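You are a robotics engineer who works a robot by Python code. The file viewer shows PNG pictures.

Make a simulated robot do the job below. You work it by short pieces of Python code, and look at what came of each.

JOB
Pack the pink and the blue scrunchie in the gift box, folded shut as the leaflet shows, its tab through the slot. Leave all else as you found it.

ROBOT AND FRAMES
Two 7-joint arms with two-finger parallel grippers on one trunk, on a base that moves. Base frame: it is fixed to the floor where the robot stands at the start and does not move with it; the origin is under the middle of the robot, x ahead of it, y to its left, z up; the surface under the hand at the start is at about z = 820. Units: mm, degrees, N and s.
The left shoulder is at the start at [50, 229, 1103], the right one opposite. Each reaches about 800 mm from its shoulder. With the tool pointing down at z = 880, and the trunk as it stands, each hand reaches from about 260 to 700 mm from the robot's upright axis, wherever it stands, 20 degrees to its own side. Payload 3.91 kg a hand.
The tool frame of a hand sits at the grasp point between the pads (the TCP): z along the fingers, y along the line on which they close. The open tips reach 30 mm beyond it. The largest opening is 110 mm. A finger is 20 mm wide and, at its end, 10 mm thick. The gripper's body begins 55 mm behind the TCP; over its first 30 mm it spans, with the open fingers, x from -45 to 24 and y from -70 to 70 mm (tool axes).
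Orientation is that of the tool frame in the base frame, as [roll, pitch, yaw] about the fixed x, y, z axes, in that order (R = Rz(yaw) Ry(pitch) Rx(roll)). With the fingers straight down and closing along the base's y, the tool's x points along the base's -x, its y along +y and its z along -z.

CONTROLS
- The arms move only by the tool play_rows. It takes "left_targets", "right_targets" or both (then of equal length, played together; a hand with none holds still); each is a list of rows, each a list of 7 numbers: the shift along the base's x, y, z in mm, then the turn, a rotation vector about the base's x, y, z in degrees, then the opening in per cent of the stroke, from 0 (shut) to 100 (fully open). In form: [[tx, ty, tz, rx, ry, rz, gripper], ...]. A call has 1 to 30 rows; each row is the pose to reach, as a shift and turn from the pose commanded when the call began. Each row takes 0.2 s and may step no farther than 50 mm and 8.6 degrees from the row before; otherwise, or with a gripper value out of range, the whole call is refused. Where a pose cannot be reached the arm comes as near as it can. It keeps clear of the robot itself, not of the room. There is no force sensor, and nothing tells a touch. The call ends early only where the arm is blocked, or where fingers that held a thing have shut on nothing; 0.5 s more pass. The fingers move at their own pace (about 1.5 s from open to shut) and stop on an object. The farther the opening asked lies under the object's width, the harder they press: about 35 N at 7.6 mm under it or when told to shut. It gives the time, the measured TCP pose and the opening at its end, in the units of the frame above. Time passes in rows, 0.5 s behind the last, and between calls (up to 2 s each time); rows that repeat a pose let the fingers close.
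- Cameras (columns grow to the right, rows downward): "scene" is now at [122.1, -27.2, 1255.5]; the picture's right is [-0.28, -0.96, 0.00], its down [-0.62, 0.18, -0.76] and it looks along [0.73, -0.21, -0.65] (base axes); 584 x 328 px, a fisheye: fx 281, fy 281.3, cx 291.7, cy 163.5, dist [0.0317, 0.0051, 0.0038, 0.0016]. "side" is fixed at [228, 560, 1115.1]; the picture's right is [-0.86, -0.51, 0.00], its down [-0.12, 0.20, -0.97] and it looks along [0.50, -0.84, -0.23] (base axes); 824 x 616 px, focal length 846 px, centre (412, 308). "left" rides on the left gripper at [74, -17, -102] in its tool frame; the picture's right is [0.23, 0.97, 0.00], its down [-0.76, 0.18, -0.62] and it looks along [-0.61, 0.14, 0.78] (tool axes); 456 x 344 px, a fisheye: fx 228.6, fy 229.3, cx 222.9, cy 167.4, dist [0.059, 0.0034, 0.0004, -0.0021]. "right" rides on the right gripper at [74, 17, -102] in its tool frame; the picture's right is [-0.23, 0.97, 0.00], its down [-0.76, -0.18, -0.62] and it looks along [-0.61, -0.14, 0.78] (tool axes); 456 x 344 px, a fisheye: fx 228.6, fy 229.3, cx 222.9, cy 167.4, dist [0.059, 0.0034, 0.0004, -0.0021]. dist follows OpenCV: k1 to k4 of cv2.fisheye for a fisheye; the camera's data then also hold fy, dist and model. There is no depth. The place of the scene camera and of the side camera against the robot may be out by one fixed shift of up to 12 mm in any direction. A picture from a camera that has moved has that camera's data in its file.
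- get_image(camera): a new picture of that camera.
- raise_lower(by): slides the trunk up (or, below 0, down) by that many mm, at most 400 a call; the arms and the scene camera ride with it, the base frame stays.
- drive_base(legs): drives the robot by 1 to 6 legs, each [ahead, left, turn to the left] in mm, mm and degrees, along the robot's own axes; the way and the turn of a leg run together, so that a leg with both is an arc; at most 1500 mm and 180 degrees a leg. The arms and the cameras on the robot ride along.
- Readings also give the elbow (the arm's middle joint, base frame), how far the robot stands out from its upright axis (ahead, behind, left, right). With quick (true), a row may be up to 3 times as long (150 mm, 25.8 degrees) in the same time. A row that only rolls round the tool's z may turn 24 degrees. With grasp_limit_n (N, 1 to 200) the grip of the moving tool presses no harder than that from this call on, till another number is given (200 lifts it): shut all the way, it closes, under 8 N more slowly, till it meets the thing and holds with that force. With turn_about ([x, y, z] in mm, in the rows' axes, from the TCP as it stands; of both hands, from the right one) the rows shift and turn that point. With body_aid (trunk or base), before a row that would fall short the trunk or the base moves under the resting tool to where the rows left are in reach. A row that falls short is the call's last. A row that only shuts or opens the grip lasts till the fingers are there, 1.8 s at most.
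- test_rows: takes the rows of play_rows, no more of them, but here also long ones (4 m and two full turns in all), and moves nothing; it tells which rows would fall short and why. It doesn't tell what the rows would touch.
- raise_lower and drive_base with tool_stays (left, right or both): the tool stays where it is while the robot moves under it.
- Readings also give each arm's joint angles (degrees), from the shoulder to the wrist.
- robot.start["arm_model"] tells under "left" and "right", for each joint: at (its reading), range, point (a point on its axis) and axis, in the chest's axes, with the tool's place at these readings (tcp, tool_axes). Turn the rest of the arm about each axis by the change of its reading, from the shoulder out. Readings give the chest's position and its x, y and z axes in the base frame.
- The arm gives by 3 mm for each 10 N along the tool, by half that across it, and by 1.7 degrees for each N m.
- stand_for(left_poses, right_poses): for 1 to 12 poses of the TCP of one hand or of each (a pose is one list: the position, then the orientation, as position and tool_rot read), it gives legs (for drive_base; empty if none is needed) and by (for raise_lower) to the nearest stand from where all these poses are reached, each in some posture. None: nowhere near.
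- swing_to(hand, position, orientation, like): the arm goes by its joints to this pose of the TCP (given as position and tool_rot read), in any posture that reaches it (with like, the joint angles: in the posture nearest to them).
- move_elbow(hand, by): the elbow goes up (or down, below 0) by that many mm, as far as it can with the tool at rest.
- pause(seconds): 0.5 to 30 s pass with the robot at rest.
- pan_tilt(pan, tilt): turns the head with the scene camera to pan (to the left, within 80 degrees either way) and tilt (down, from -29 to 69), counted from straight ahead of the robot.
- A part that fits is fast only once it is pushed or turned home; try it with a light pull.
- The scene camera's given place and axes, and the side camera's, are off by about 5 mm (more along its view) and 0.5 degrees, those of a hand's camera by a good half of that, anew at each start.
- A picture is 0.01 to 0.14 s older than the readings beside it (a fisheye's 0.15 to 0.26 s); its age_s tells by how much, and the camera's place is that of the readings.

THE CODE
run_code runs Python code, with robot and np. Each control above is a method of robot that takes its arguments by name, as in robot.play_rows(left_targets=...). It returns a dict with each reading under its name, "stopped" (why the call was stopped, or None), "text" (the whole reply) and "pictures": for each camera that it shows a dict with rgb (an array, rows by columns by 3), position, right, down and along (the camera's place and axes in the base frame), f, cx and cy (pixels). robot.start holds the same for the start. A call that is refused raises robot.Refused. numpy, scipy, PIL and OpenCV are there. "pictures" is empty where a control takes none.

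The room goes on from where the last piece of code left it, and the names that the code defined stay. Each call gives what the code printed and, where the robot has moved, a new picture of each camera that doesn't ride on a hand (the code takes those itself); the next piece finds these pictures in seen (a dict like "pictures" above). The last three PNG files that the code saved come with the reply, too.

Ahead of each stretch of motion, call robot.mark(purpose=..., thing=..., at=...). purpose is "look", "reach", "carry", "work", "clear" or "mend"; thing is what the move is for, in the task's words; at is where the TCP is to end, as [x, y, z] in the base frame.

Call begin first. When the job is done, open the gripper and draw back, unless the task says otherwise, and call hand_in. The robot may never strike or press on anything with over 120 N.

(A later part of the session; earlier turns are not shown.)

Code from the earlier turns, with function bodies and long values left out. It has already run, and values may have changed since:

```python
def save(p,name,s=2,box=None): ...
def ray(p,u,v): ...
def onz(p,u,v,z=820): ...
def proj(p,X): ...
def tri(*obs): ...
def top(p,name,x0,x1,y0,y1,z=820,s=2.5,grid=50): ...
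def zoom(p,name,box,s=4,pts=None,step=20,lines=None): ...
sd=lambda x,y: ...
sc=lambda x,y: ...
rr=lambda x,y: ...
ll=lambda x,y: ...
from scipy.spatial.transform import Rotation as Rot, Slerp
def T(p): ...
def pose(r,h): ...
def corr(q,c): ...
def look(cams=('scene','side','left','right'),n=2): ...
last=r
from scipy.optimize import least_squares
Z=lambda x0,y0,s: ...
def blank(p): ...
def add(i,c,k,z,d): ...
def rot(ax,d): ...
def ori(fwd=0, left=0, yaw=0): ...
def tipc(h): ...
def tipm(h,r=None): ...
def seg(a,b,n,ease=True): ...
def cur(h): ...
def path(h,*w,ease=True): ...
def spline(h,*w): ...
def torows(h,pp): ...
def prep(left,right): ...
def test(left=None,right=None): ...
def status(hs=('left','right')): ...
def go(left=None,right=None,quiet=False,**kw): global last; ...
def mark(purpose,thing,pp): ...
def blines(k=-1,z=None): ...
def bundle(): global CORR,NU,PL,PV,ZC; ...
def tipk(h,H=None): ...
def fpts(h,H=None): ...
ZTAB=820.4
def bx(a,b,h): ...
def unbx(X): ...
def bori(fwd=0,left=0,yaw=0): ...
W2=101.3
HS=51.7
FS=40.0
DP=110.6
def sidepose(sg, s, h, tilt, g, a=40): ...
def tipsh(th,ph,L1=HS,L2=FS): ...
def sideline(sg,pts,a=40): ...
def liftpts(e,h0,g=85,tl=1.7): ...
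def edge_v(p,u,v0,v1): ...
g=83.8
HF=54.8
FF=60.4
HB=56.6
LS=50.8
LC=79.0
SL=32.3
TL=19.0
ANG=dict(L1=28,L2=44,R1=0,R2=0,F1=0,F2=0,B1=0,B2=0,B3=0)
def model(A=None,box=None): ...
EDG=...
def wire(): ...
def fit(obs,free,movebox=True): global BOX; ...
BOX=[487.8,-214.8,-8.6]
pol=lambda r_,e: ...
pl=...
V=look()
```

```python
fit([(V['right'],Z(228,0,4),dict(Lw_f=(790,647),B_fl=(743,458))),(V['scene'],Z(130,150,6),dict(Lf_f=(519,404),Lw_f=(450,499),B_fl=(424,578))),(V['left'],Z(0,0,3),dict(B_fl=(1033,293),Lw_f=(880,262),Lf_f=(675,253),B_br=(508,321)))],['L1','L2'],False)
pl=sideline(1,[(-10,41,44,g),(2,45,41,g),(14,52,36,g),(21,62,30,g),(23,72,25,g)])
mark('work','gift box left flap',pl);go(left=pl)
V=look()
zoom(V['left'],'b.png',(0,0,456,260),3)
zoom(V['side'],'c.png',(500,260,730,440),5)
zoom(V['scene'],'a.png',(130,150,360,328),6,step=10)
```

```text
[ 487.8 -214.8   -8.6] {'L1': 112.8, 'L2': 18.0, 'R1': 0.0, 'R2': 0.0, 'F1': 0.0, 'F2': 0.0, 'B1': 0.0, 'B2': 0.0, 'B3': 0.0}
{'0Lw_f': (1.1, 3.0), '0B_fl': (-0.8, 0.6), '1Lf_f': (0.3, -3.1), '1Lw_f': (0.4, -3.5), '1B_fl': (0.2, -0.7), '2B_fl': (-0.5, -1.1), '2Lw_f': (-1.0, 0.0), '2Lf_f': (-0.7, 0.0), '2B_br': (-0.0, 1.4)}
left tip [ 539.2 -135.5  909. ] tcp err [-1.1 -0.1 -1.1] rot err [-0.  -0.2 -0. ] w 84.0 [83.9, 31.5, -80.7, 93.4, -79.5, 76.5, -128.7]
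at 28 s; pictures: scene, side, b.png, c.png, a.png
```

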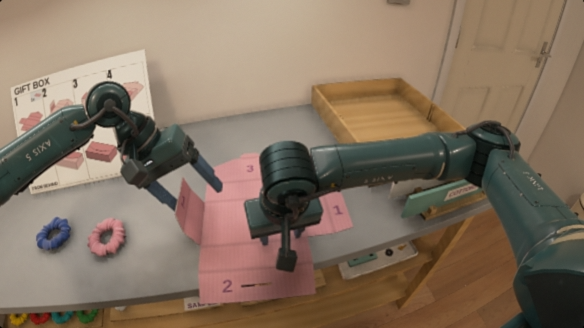

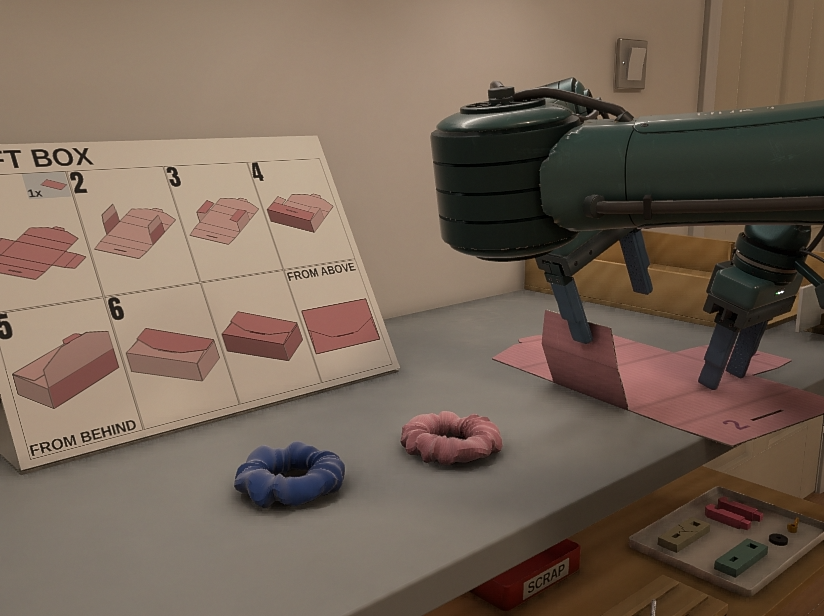

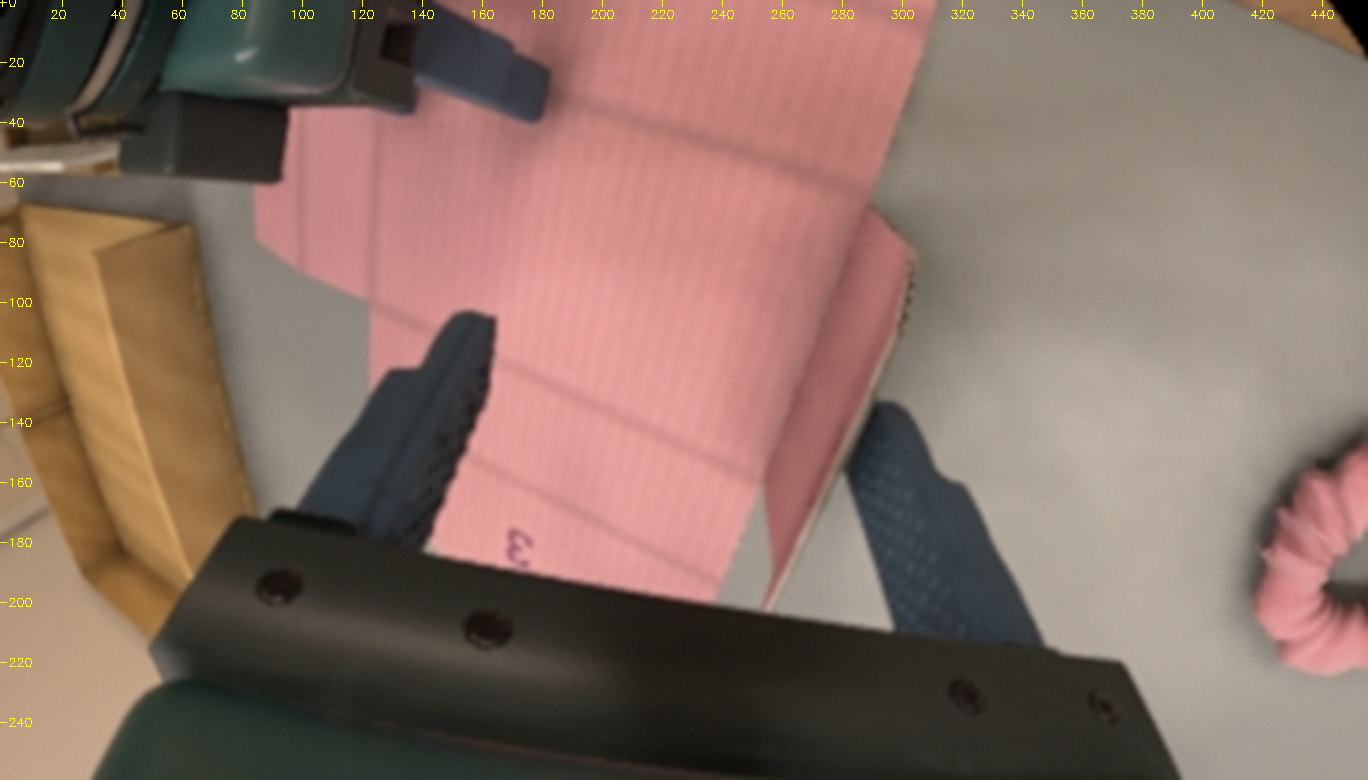

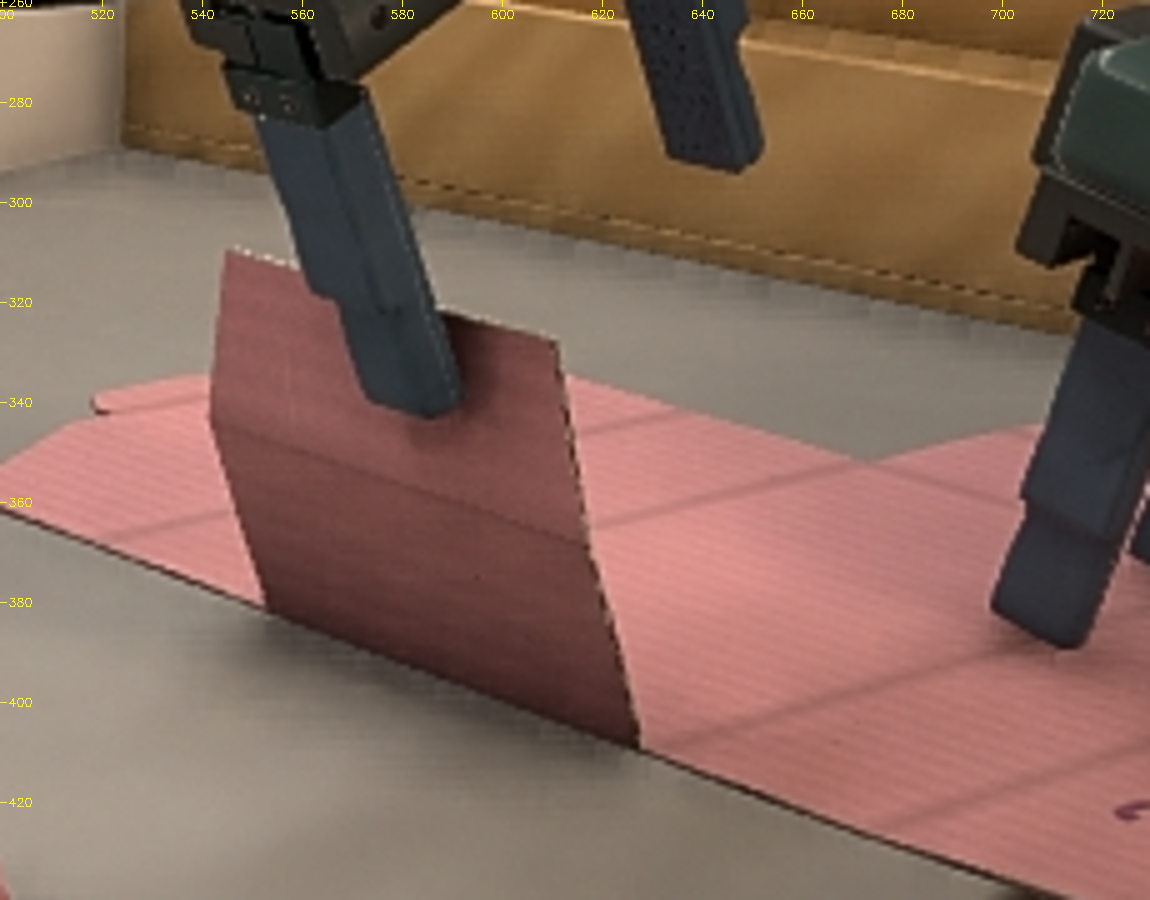

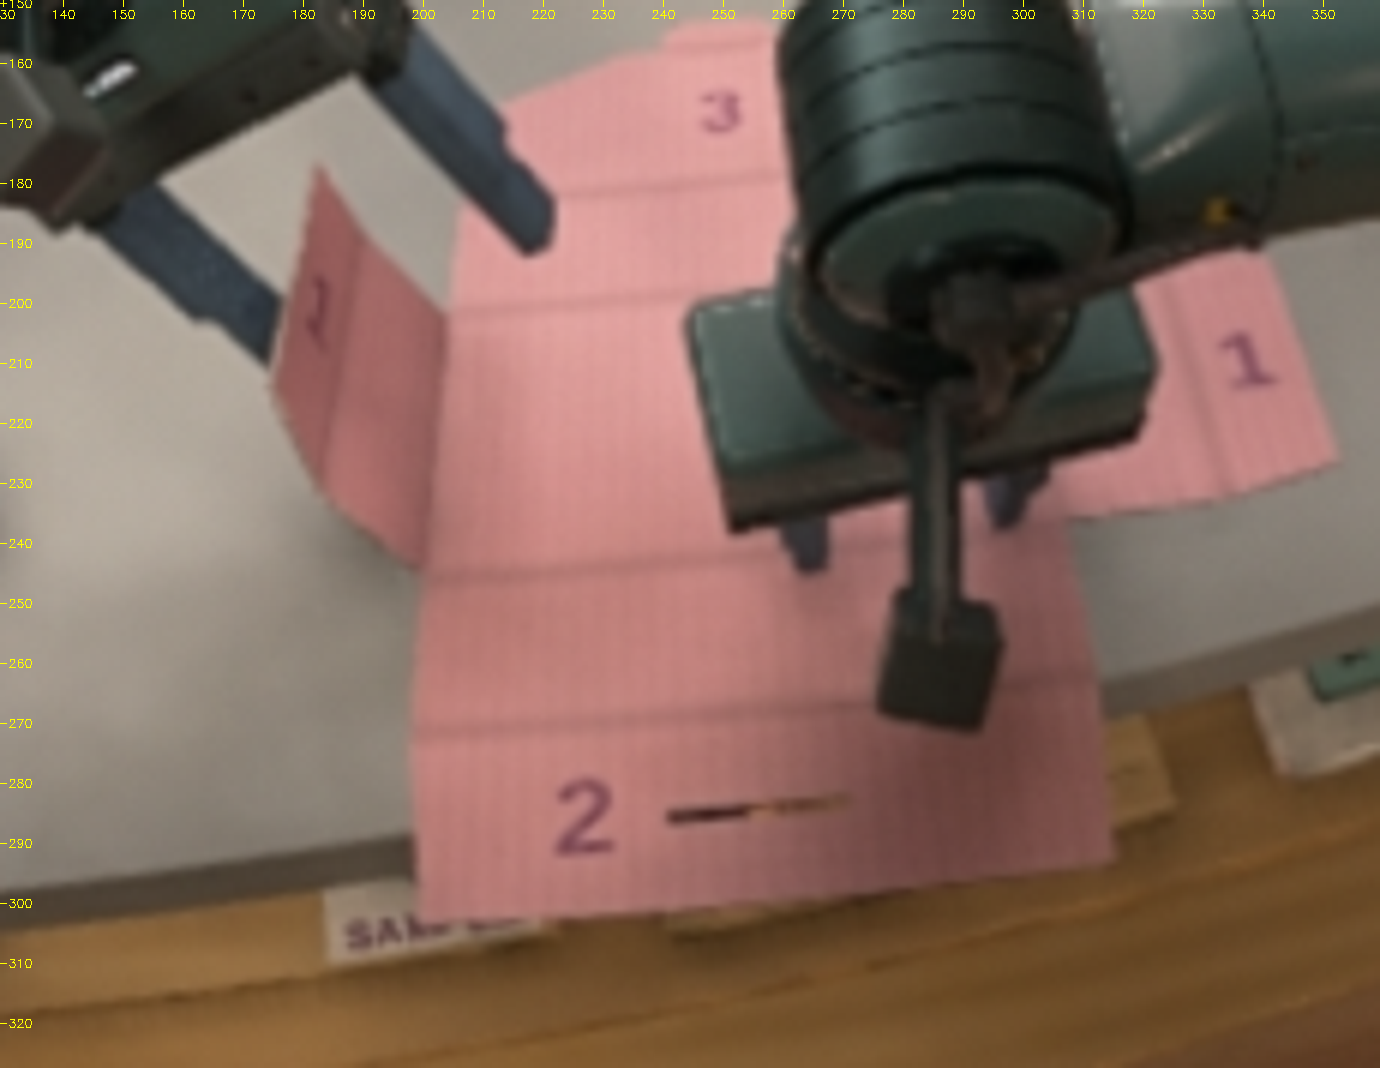

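```python
fit([(V['side'],Z(500,260,5),dict(Lf_b=(228,250),Lf_f=(557,341),Lw_b=(210,420),Lw_f=(588,546),B_fl=(642,748),B_bl=(267,611))),(V['scene'],Z(130,150,6),dict(Lf_f=(269,389),Lw_f=(320,497),B_fl=(424,576),Lf_b=(317,163),Lw_b=(364,236),B_bl=(448,318)))],['L1','L2'],True)
print([unbx(p).round(1) for p in fpts('left')],{k:unbx(model()[k]).round(1) for k in('Lw_f','Lf_f')})
V2=look(('side',));zoom(V2['side'],'c.png',(500,260,730,440),5,lines=wire())
```

```text
[ 486.8 -213.7   -8.4] {'L1': 65.9, 'L2': 19.3, 'R1': 0.0, 'R2': 0.0, 'F1': 0.0, 'F2': 0.0, 'B1': 0.0, 'B2': 0.0, 'B3': 0.0}
{'0Lf_b': (-0.0, -0.2), '0Lf_f': (0.2, 0.3), '0Lw_b': (-0.4, -0.3), '0Lw_f': (0.1, -0.4), '0B_fl': (1.6, 0.5), '0B_bl': (0.5, -0.8), '1Lf_f': (-0.1, -0.5), '1Lw_f': (-0.8, -0.8), '1B_fl': (-0.3, 0.4), '1Lf_b': (-0.3, -0.7), '1Lw_b': (-1.0, -1.2), '1B_bl': (-0.0, -0.2)}
[array([ 50.7,  48.3, 108.2]), array([ 50.9, 124.5,  72.7]), array([ 30.7,  48.4, 108.2]), array([ 30.9, 124.5,  72.7])] {'Lw_f': array([  0.6, 122.4,  47.9]), 'Lf_f': array([  8.3, 125.8,  87.8])}
at 28 s; pictures: c.png
```

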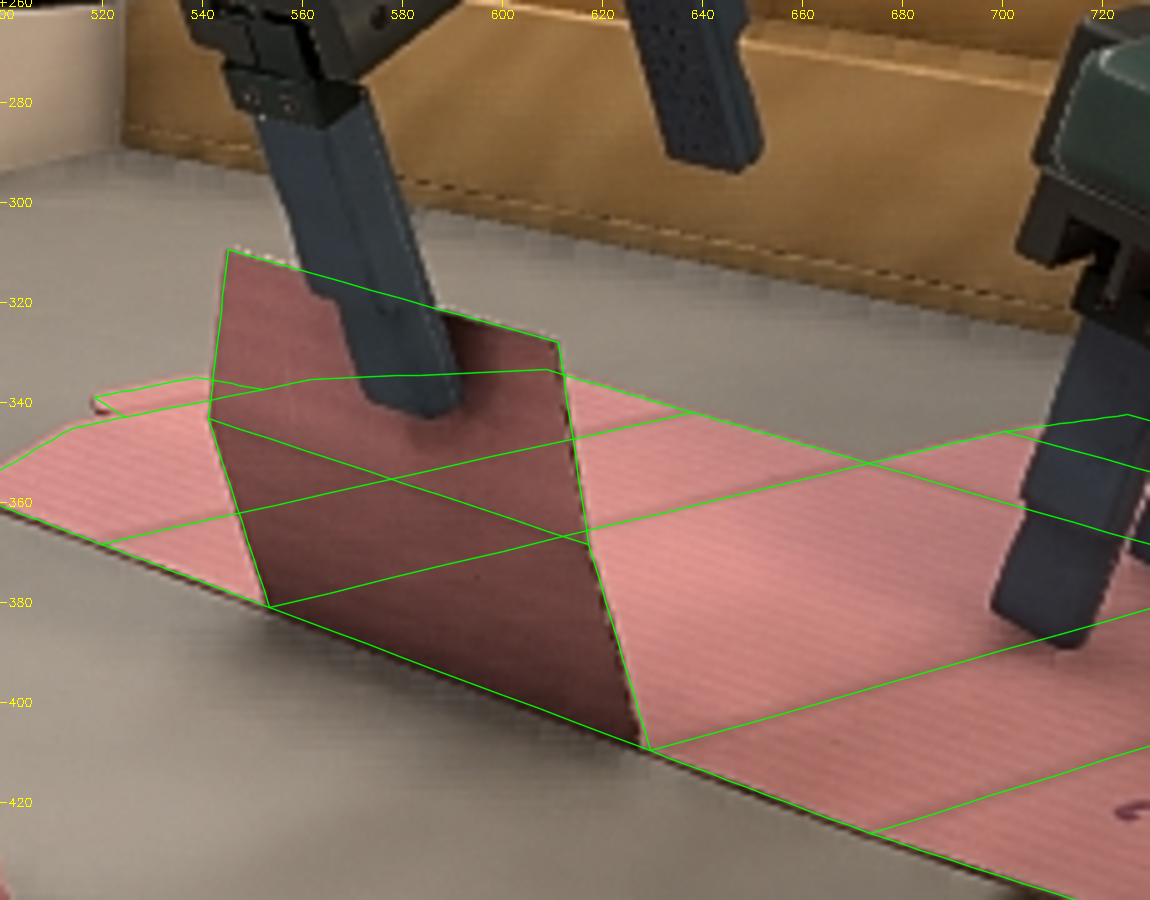

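```python
BOX=[487.3,-214.0,-8.5]
pl=sideline(1,[(30,75,25,g),(41,79,25,g),(50,85,25,g),(53,91,25,g)])
mark('work','gift box left flap',pl);go(left=pl)
V=look()
zoom(V['side'],'c.png',(500,260,730,440),5)
zoom(V['scene'],'a.png',(130,150,260,280),6,step=10)
```

```text
left tip [ 541.7 -102.8  928.6] tcp err [-2.5  2.2 -0.6] rot err [-0.2 -0.2 -0. ] w 83.9 [85.0, 35.8, -78.9, 94.3, -77.1, 79.4, -131.4]
at 29 s; pictures: scene, side, c.png, a.png
```

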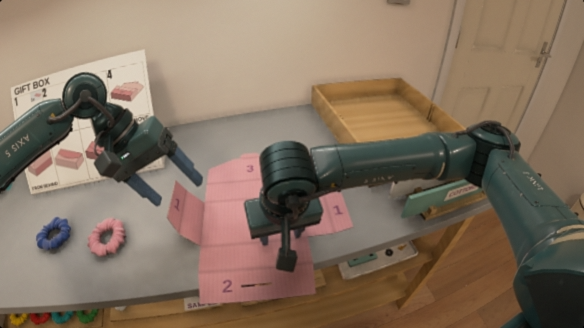

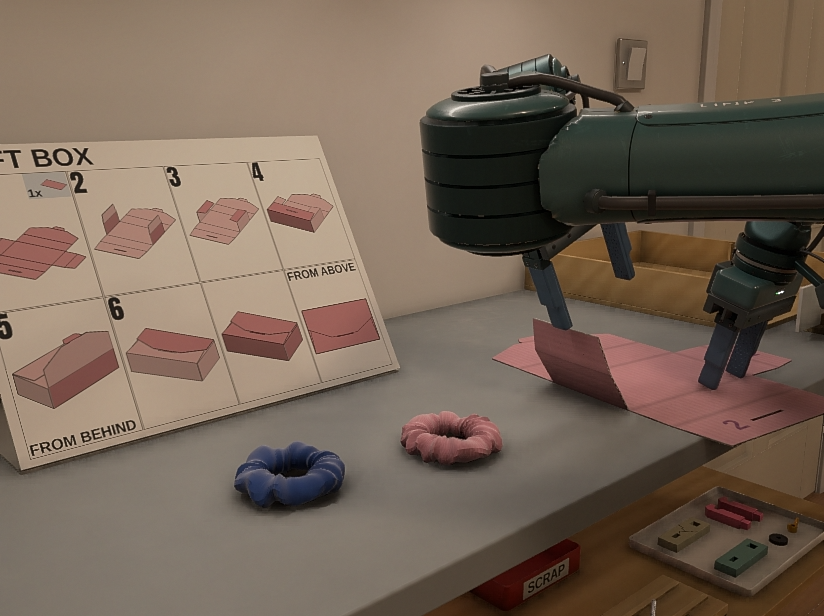

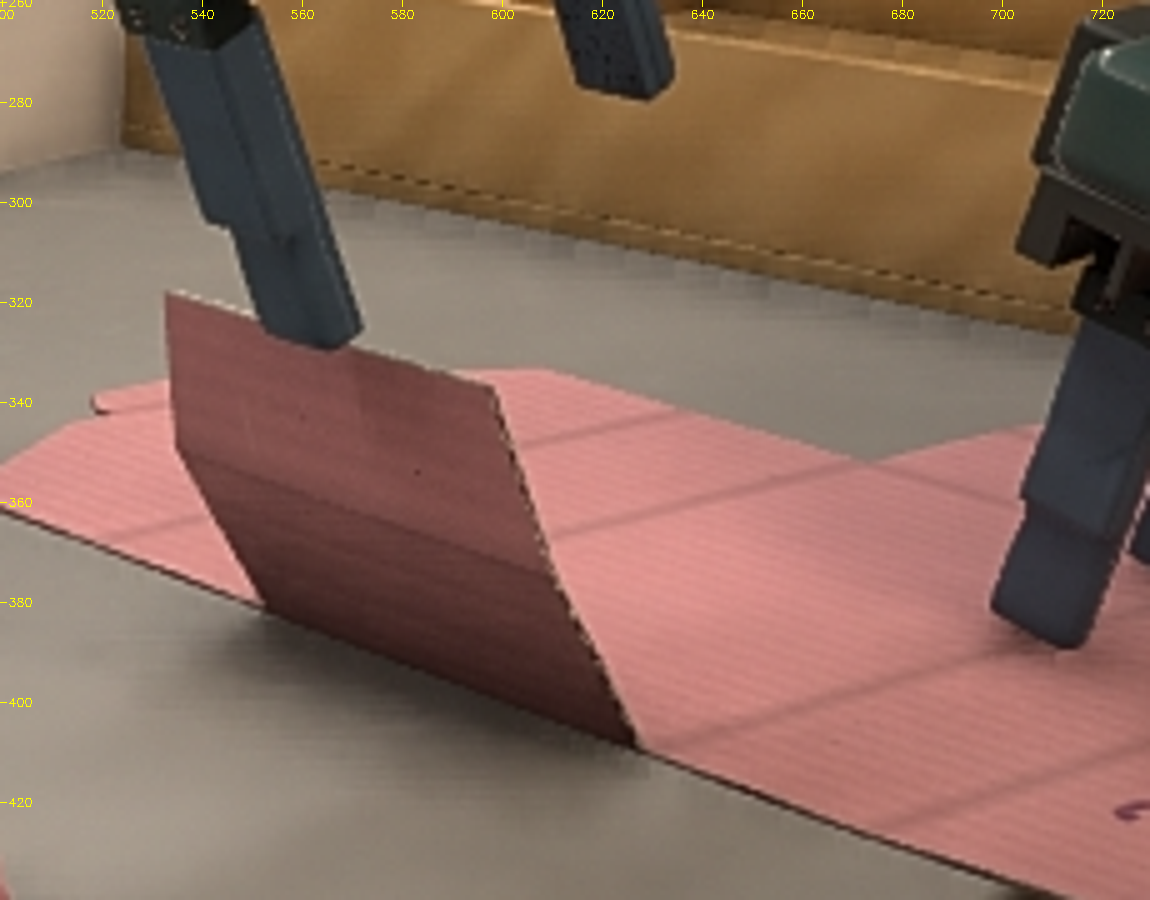

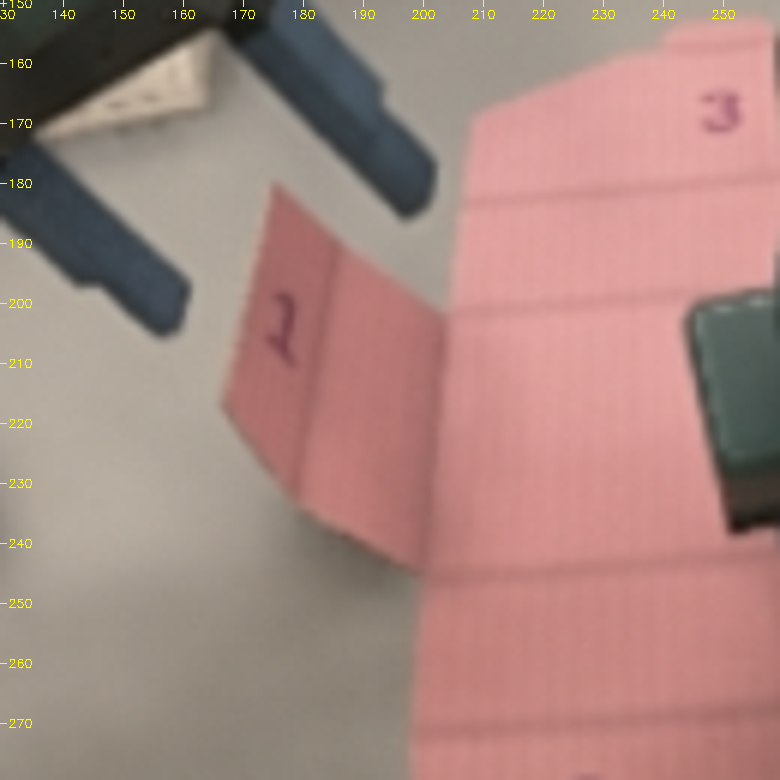

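```python
fit([(V['side'],Z(500,260,5),dict(Lf_b=(166,291),Lf_f=(494,387),Lw_b=(176,446),Lw_f=(556,577),B_fl=(642,748),B_bl=(267,611))),(V['scene'],Z(130,150,6),dict(Lf_f=(220,405),Lw_f=(296,507),B_fl=(424,576),Lf_b=(273,180),Lw_b=(339,243),B_bl=(448,318)))],['L1','L2'],True)
print({k:unbx(model()[k]).round(1) for k in('Lw_f','Lf_f')})
V2=look(('side',));zoom(V2['side'],'c.png',(500,260,730,440),5,lines=wire())
```

```text
[ 487.5 -214.1   -8.2] {'L1': 54.6, 'L2': 18.6, 'R1': 0.0, 'R2': 0.0, 'F1': 0.0, 'F2': 0.0, 'B1': 0.0, 'B2': 0.0, 'B3': 0.0}
{'0Lf_b': (-0.0, -0.2), '0Lf_f': (0.1, 0.1), '0Lw_b': (-0.1, 0.2), '0Lw_f': (-0.1, -0.3), '0B_fl': (1.5, 0.3), '0B_bl': (0.1, -0.9), '1Lf_f': (0.0, -0.2), '1Lw_f': (-0.5, -0.7), '1B_fl': (-0.2, 0.2), '1Lf_b': (-0.4, -0.4), '1Lw_b': (-0.4, -0.3), '1B_bl': (-0.1, -0.4)}
{'Lw_f': array([  0.6, 131.2,  42.8]), 'Lf_f': array([  8.3, 142.8,  81.1])}
at 29 s; pictures: c.png
```

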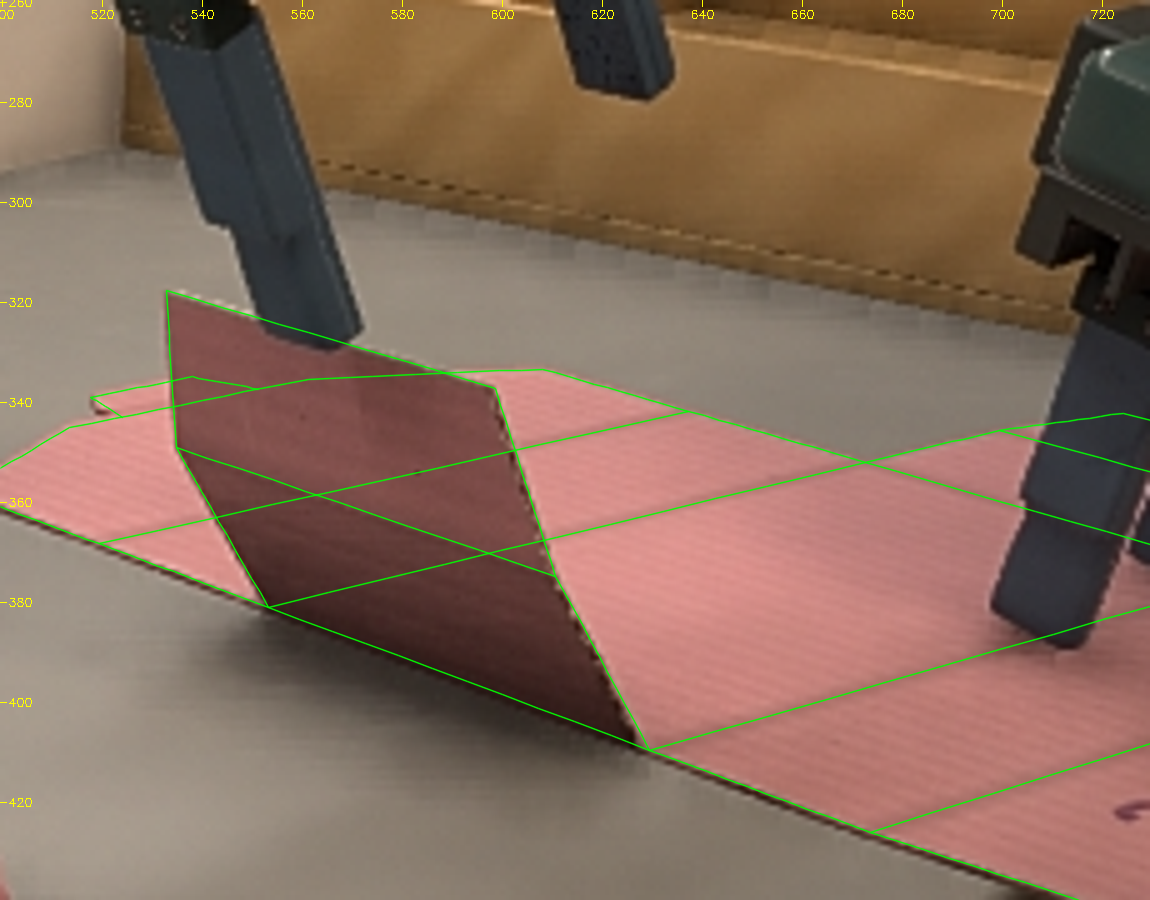

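```python
BOX=[487.4,-214.0,-8.35]
def spose(sg,s,h,tilt,g,off=0,a=55):
    # the point 'off' outward of the tip centre goes to (s,h)
    M=bori(0,-sg*tilt);return (bx(a,sg*(W2+s),h)-sg*M[:,1]*off,M,g)
def wallpush(sg,th,tilt,r_=34,a=58):
    t=np.radians(th);d=np.array([np.cos(t),np.sin(t)]);n=np.array([np.sin(t),-np.cos(t)])
    y=np.array([np.cos(np.radians(tilt)),-np.sin(np.radians(tilt))])
    c=r_*d+n*(1.3+9.5*abs(y@n))+[0,1.3];return spose(sg,*c,tilt,0,0,a)
W=lambda q,n:(*q,n)
pl=spline('left',W(spose(1,60,103,35,0,0,50),5),W(spose(1,68,68,48,0,0,55),3),W(wallpush(1,48,52,37),3))
pl+=[wallpush(1,th,t,r_) for th,t,r_ in[(60,52,36),(78,52,35),(96,50,34),(114,46,34),(130,40,34),(144,32,34),(156,23,34),(164,16,34),(168,13,34)]]
test(left=pl)
mark('work','gift box left wall',pl);go(left=pl)
V=look()
zoom(V['left'],'b.png',(0,0,456,260),3)
zoom(V['side'],'c.png',(520,280,750,440),6)
zoom(V['right'],'a.png',(228,0,456,260),4)
```

```text
every row is in reach
Traceback (most recent call last):
  File "code28", line 14, in <module>
    mark('work','gift box left wall',pl);go(left=pl)
                                         ~~^^^^^^^^^
  File "code9", line 48, in go
    last=robot.play_rows(**{h+'_targets':torows(h,p[i:i+30]) for h,p in d.items()},**kw)
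Refused: row 18 steps farther than a row can; nothing moved
at 29 s; pictures: scene, side
```

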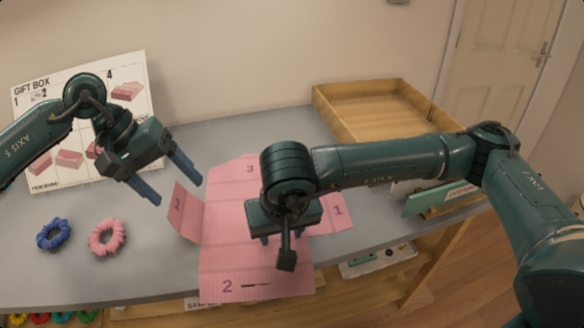

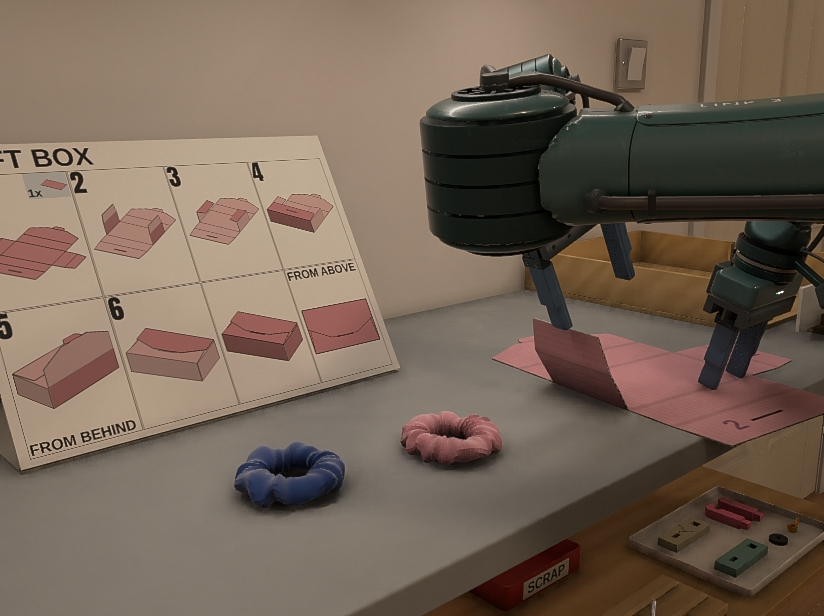

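```python
def prep(left,right):
    d={h:list(p) for h,p in(('left',left),('right',right)) if p};n=max(map(len,d.values()))
    d={h:[cur(h)]+p+[p[-1]]*(n-len(p)) for h,p in d.items()};o={h:[] for h in d}
    for i in range(n):
        k=1
        for h,p in d.items():
            a,b=p[i],p[i+1]
            k=max(k,int(np.ceil(np.linalg.norm(b[0]-30*b[1][:,2]-a[0]+30*a[1][:,2])/49)),int(np.ceil(np.degrees(Rot.from_matrix(b[1]@a[1].T).magnitude())/8.4)))
        for h,p in d.items(): o[h]+=seg(p[i],p[i+1],k,False)
    return o,len(next(iter(o.values())))
pl=pl[:11]+[wallpush(1,th,t,r_) for th,t,r_ in[(60,52,36),(78,52,35),(96,50,34),(114,45,34),(130,38,34),(144,30,34),(156,22,34),(164,16,34),(168,13,34)]]
mark('work','gift box left wall',pl);go(left=pl)
V=look()
zoom(V['left'],'b.png',(0,0,456,260),3)
zoom(V['side'],'c.png',(520,280,750,440),6)
zoom(V['right'],'a.png',(228,0,456,260),4)
```

```text
left tip [ 555.5 -155.2  829.8] tcp err [ 0.7 -0.4 -0.4] rot err [ 0.1 -0.1  0.1] w 0.0 [83.4, 20.8, -91.5, 84.7, -88.4, 74.9, -125.7]
at 33 s; pictures: scene, side, b.png, c.png, a.png
```

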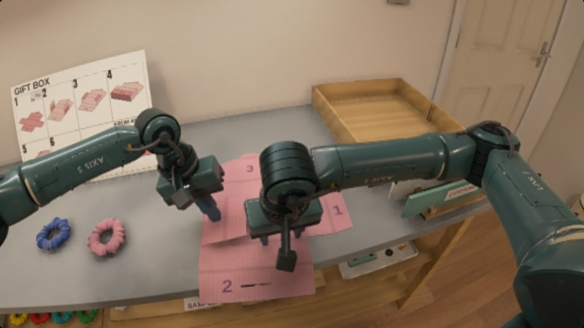

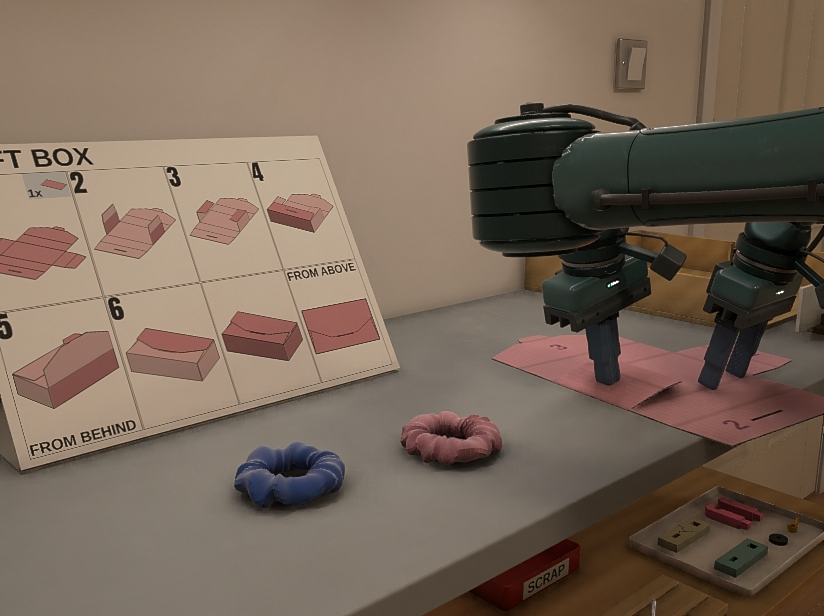

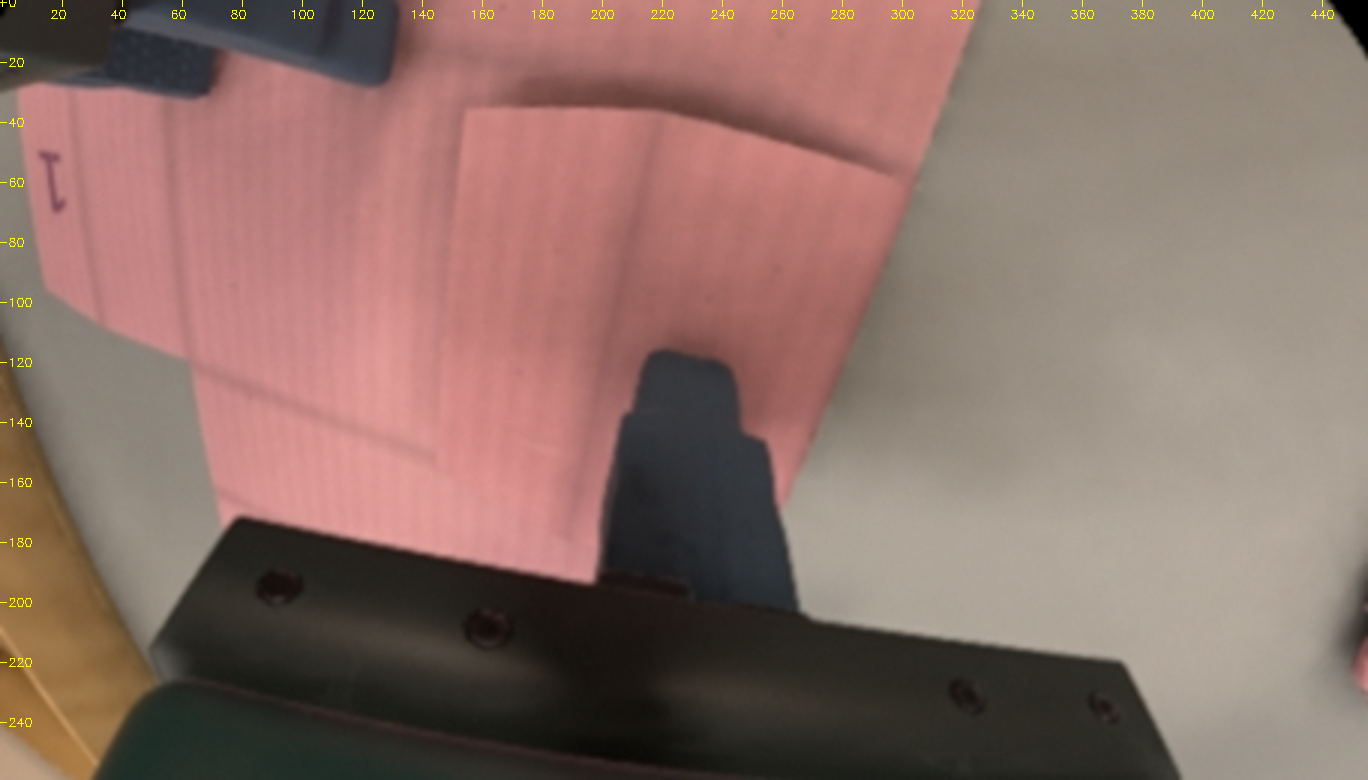

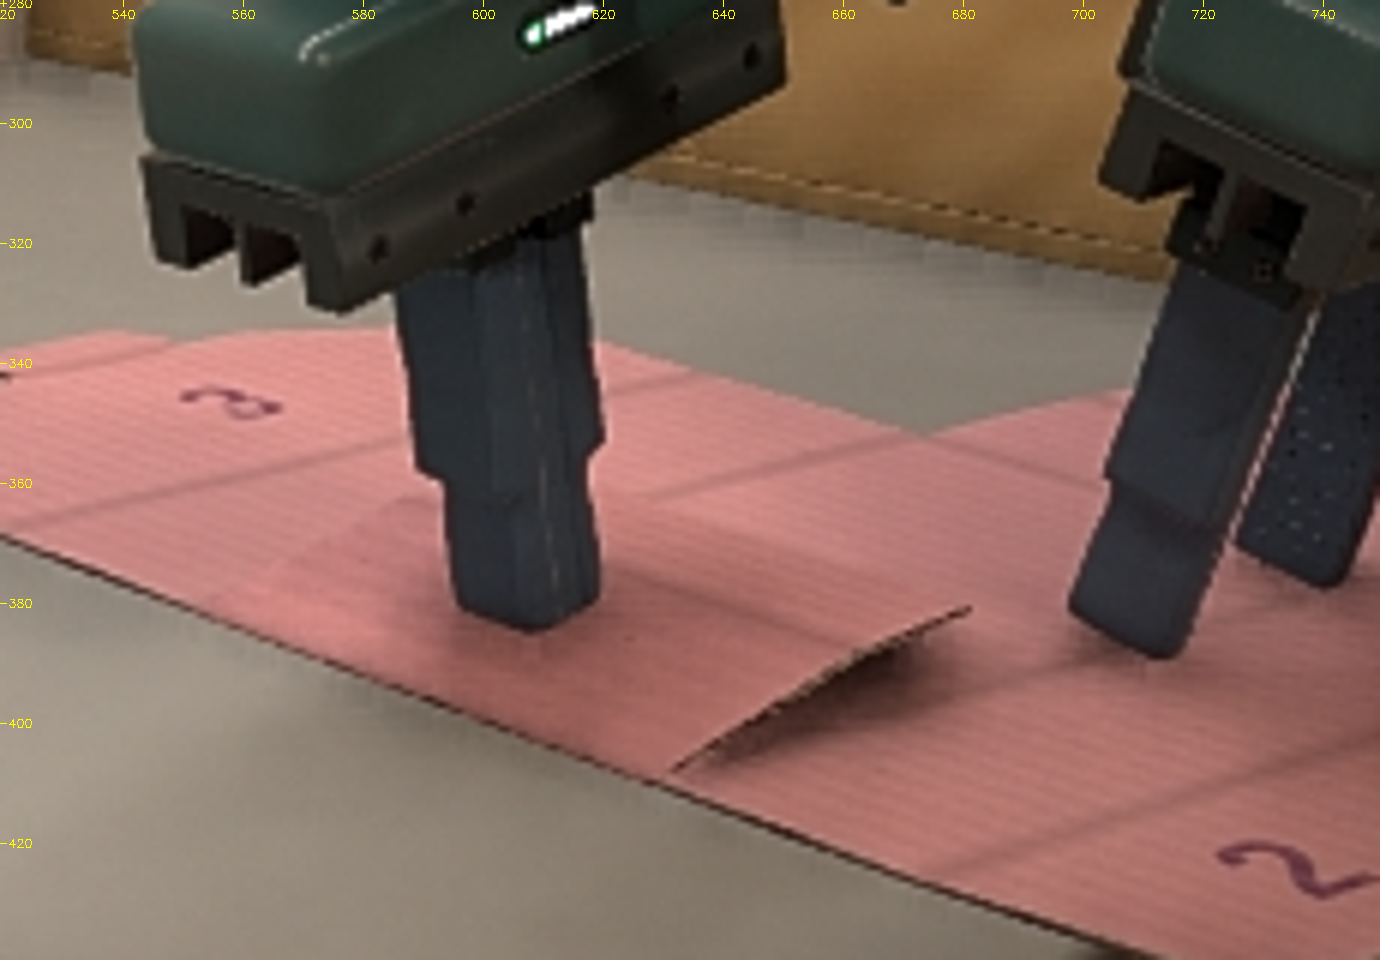

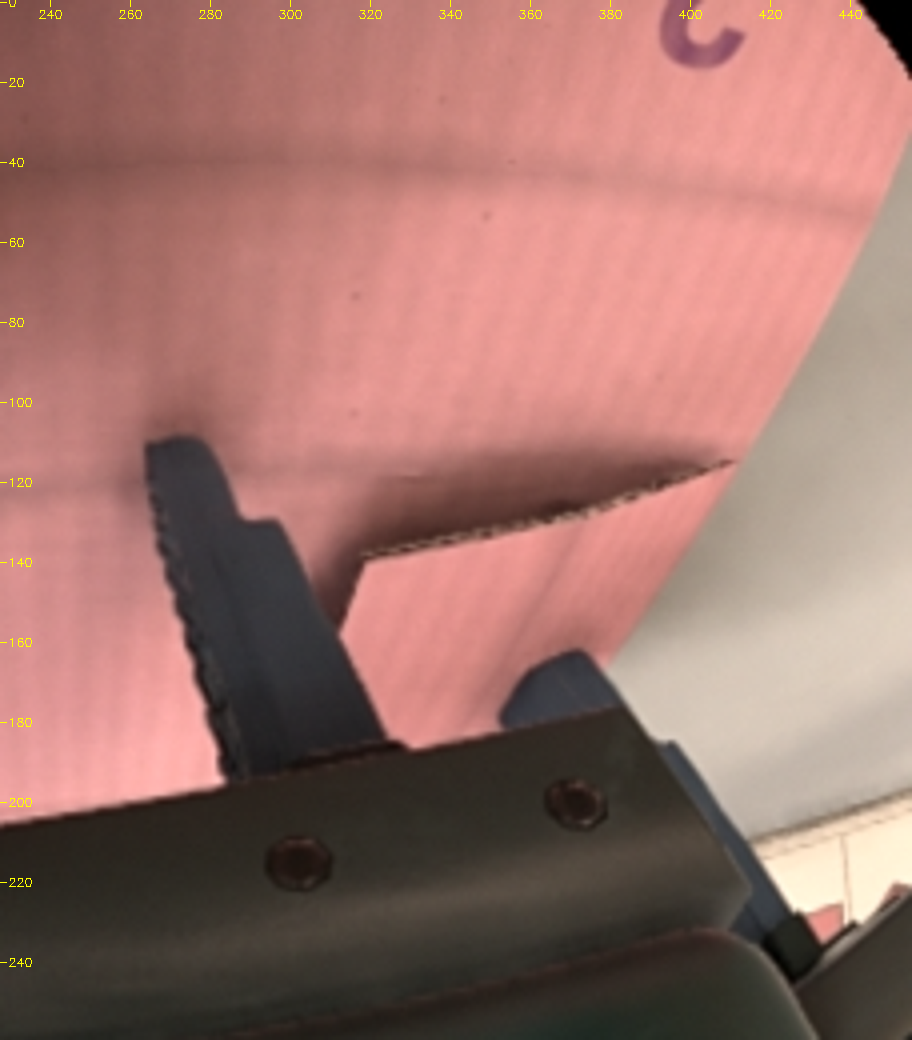

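```python
pl=[spose(1,s_,h_,t,0,0,58) for s_,h_,t in[(-33,6,10),(-33,3.5,8),(-33,2.5,7)]]
mark('work','gift box left wall',pl);go(left=pl)
V=look(('side',));zoom(V['side'],'c.png',(520,280,750,440),5)
pl=[spose(1,s_,h_,t,0,0,58) for s_,h_,t in[(-32,10,10),(-26,24,16),(-16,38,22),(-3,50,26),(11,61,26),(20,74,22),(22,88,16),(20,100,10),(15,106,5)]]
mark('work','gift box left flap',pl);go(left=pl)
V=look()
zoom(V['side'],'b.png',(520,260,750,440),5)
zoom(V['scene'],'a.png',(130,150,260,280),6,step=10)
```

```text
left tip [ 554.6 -153.2  825.5] tcp err [-0.3  1.6  2.6] rot err [-0.1 -0.4  0.1] w 0.0 [85.1, 17.4, -93.9, 83.5, -90.6, 78.0, -122.8]
left tip [ 561.1 -105.7  925.6] tcp err [-0.7  1.7 -0.8] rot err [-0.1 -0.2  0. ] w 0.0 [93.9, 23.8, -88.2, 86.6, -83.8, 89.3, -125.8]
at 36 s; pictures: scene, side, c.png, b.png, a.png
```

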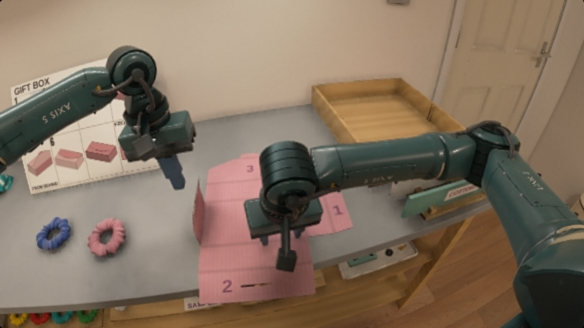

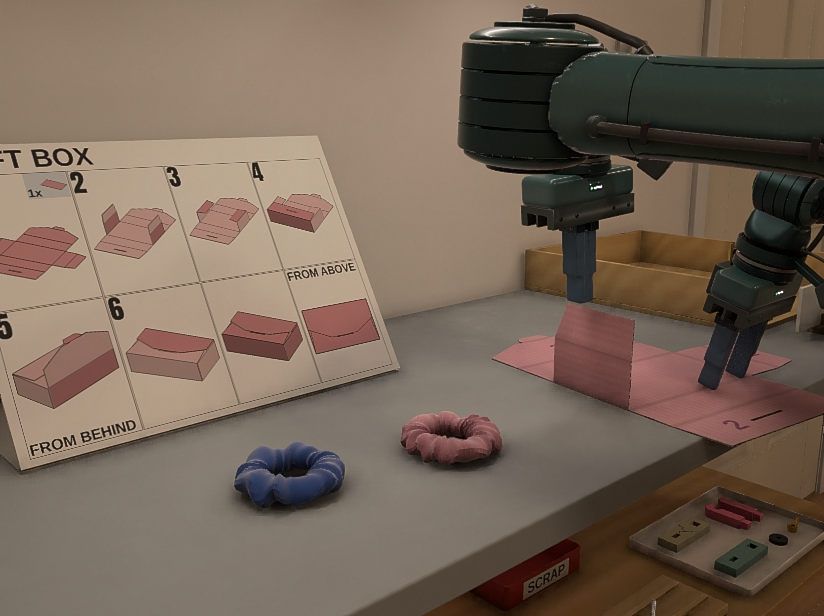

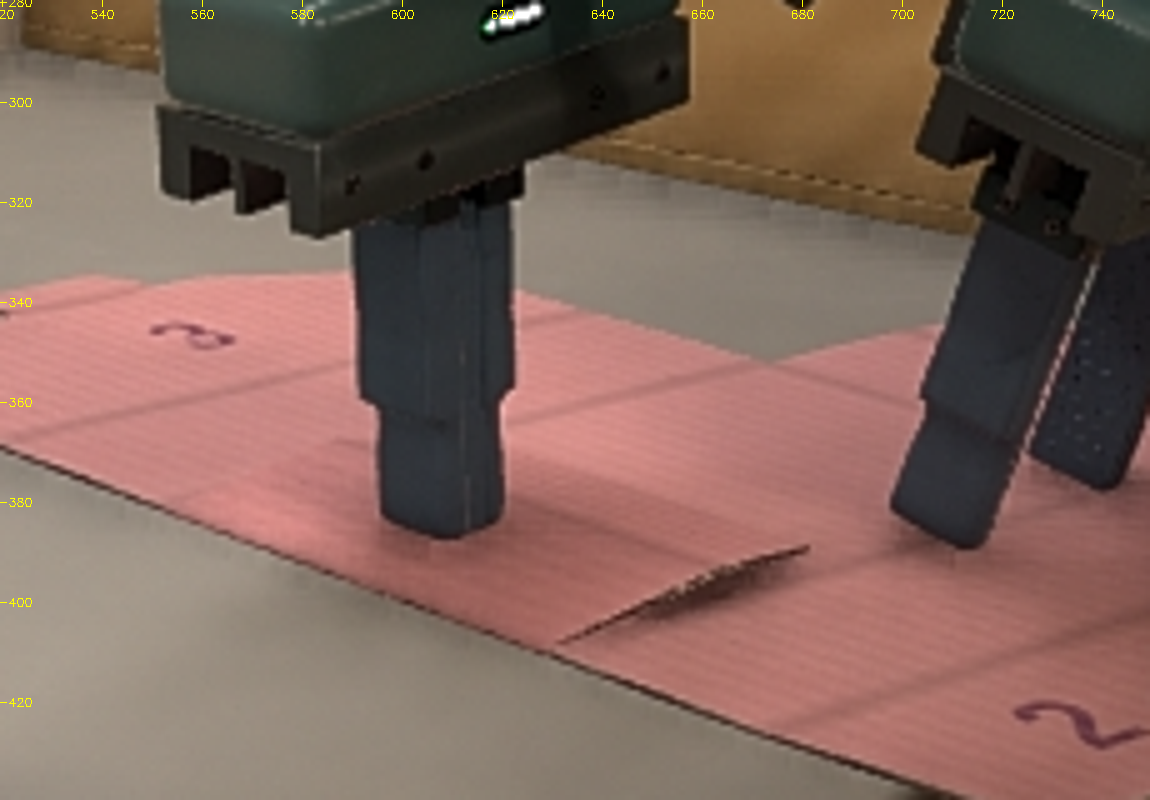

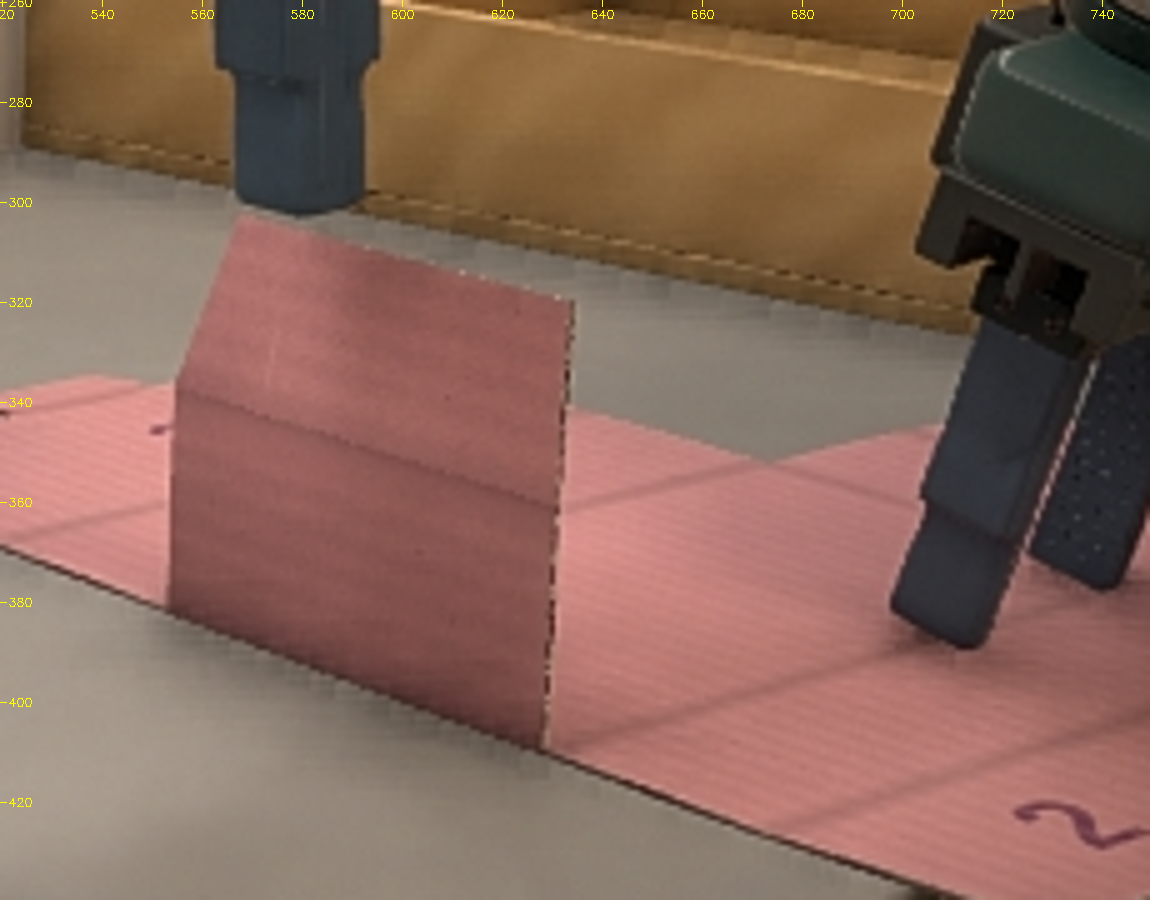

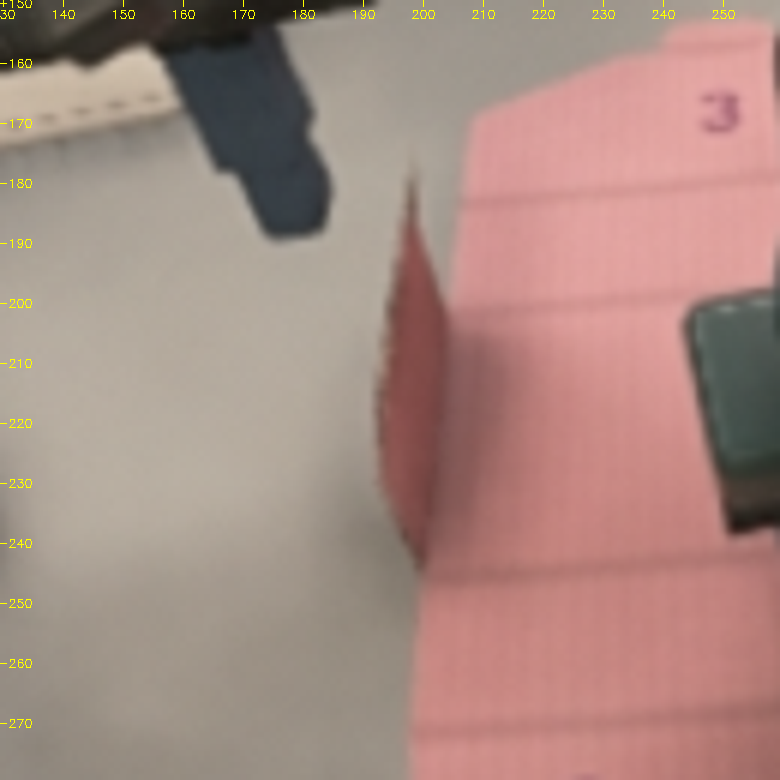

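```python
fit([(V['side'],Z(520,260,5),dict(Lf_b=(241,212),Lf_f=(572,300),Lw_b=(176,383),Lw_f=(557,512),B_fl=(545,748),B_bl=(168,611))),(V['scene'],Z(130,150,6),dict(B_fl=(424,576),Lw_f=(380,495),Lf_b=(413,160),B_bl=(448,318)))],['L1','L2'],False)
print({k:unbx(model()[k]).round(1) for k in('Lw_f','Lf_f')}, unbx(tipk('left')[0]),unbx(tipc('left')))
zoom(V['left'],'b.png',(0,0,456,260),3,lines=wire(),pts=fpts('left'))
```

```text
[ 487.4 -214.    -8.3] {'L1': 88.9, 'L2': 15.1, 'R1': 0.0, 'R2': 0.0, 'F1': 0.0, 'F2': 0.0, 'B1': 0.0, 'B2': 0.0, 'B3': 0.0}
{'0Lf_b': (-0.2, 0.2), '0Lf_f': (0.3, 0.2), '0Lw_b': (-0.1, 0.2), '0Lw_f': (0.3, -1.5), '0B_fl': (0.7, 0.3), '0B_bl': (-0.0, -0.9), '1B_fl': (-0.2, 0.1), '1Lw_f': (-0.5, -2.9), '1Lf_b': (-0.0, -3.2), '1B_bl': (0.1, -0.4)}
{'Lw_f': array([  0.6, 102.3,  52.4]), 'Lf_f': array([ 8.3, 92.6, 91.2])} [ 57.91162094 117.93910384 106.53436505] [ 58.00049023 116.29968037 106.        ]
at 36 s; pictures: b.png
```

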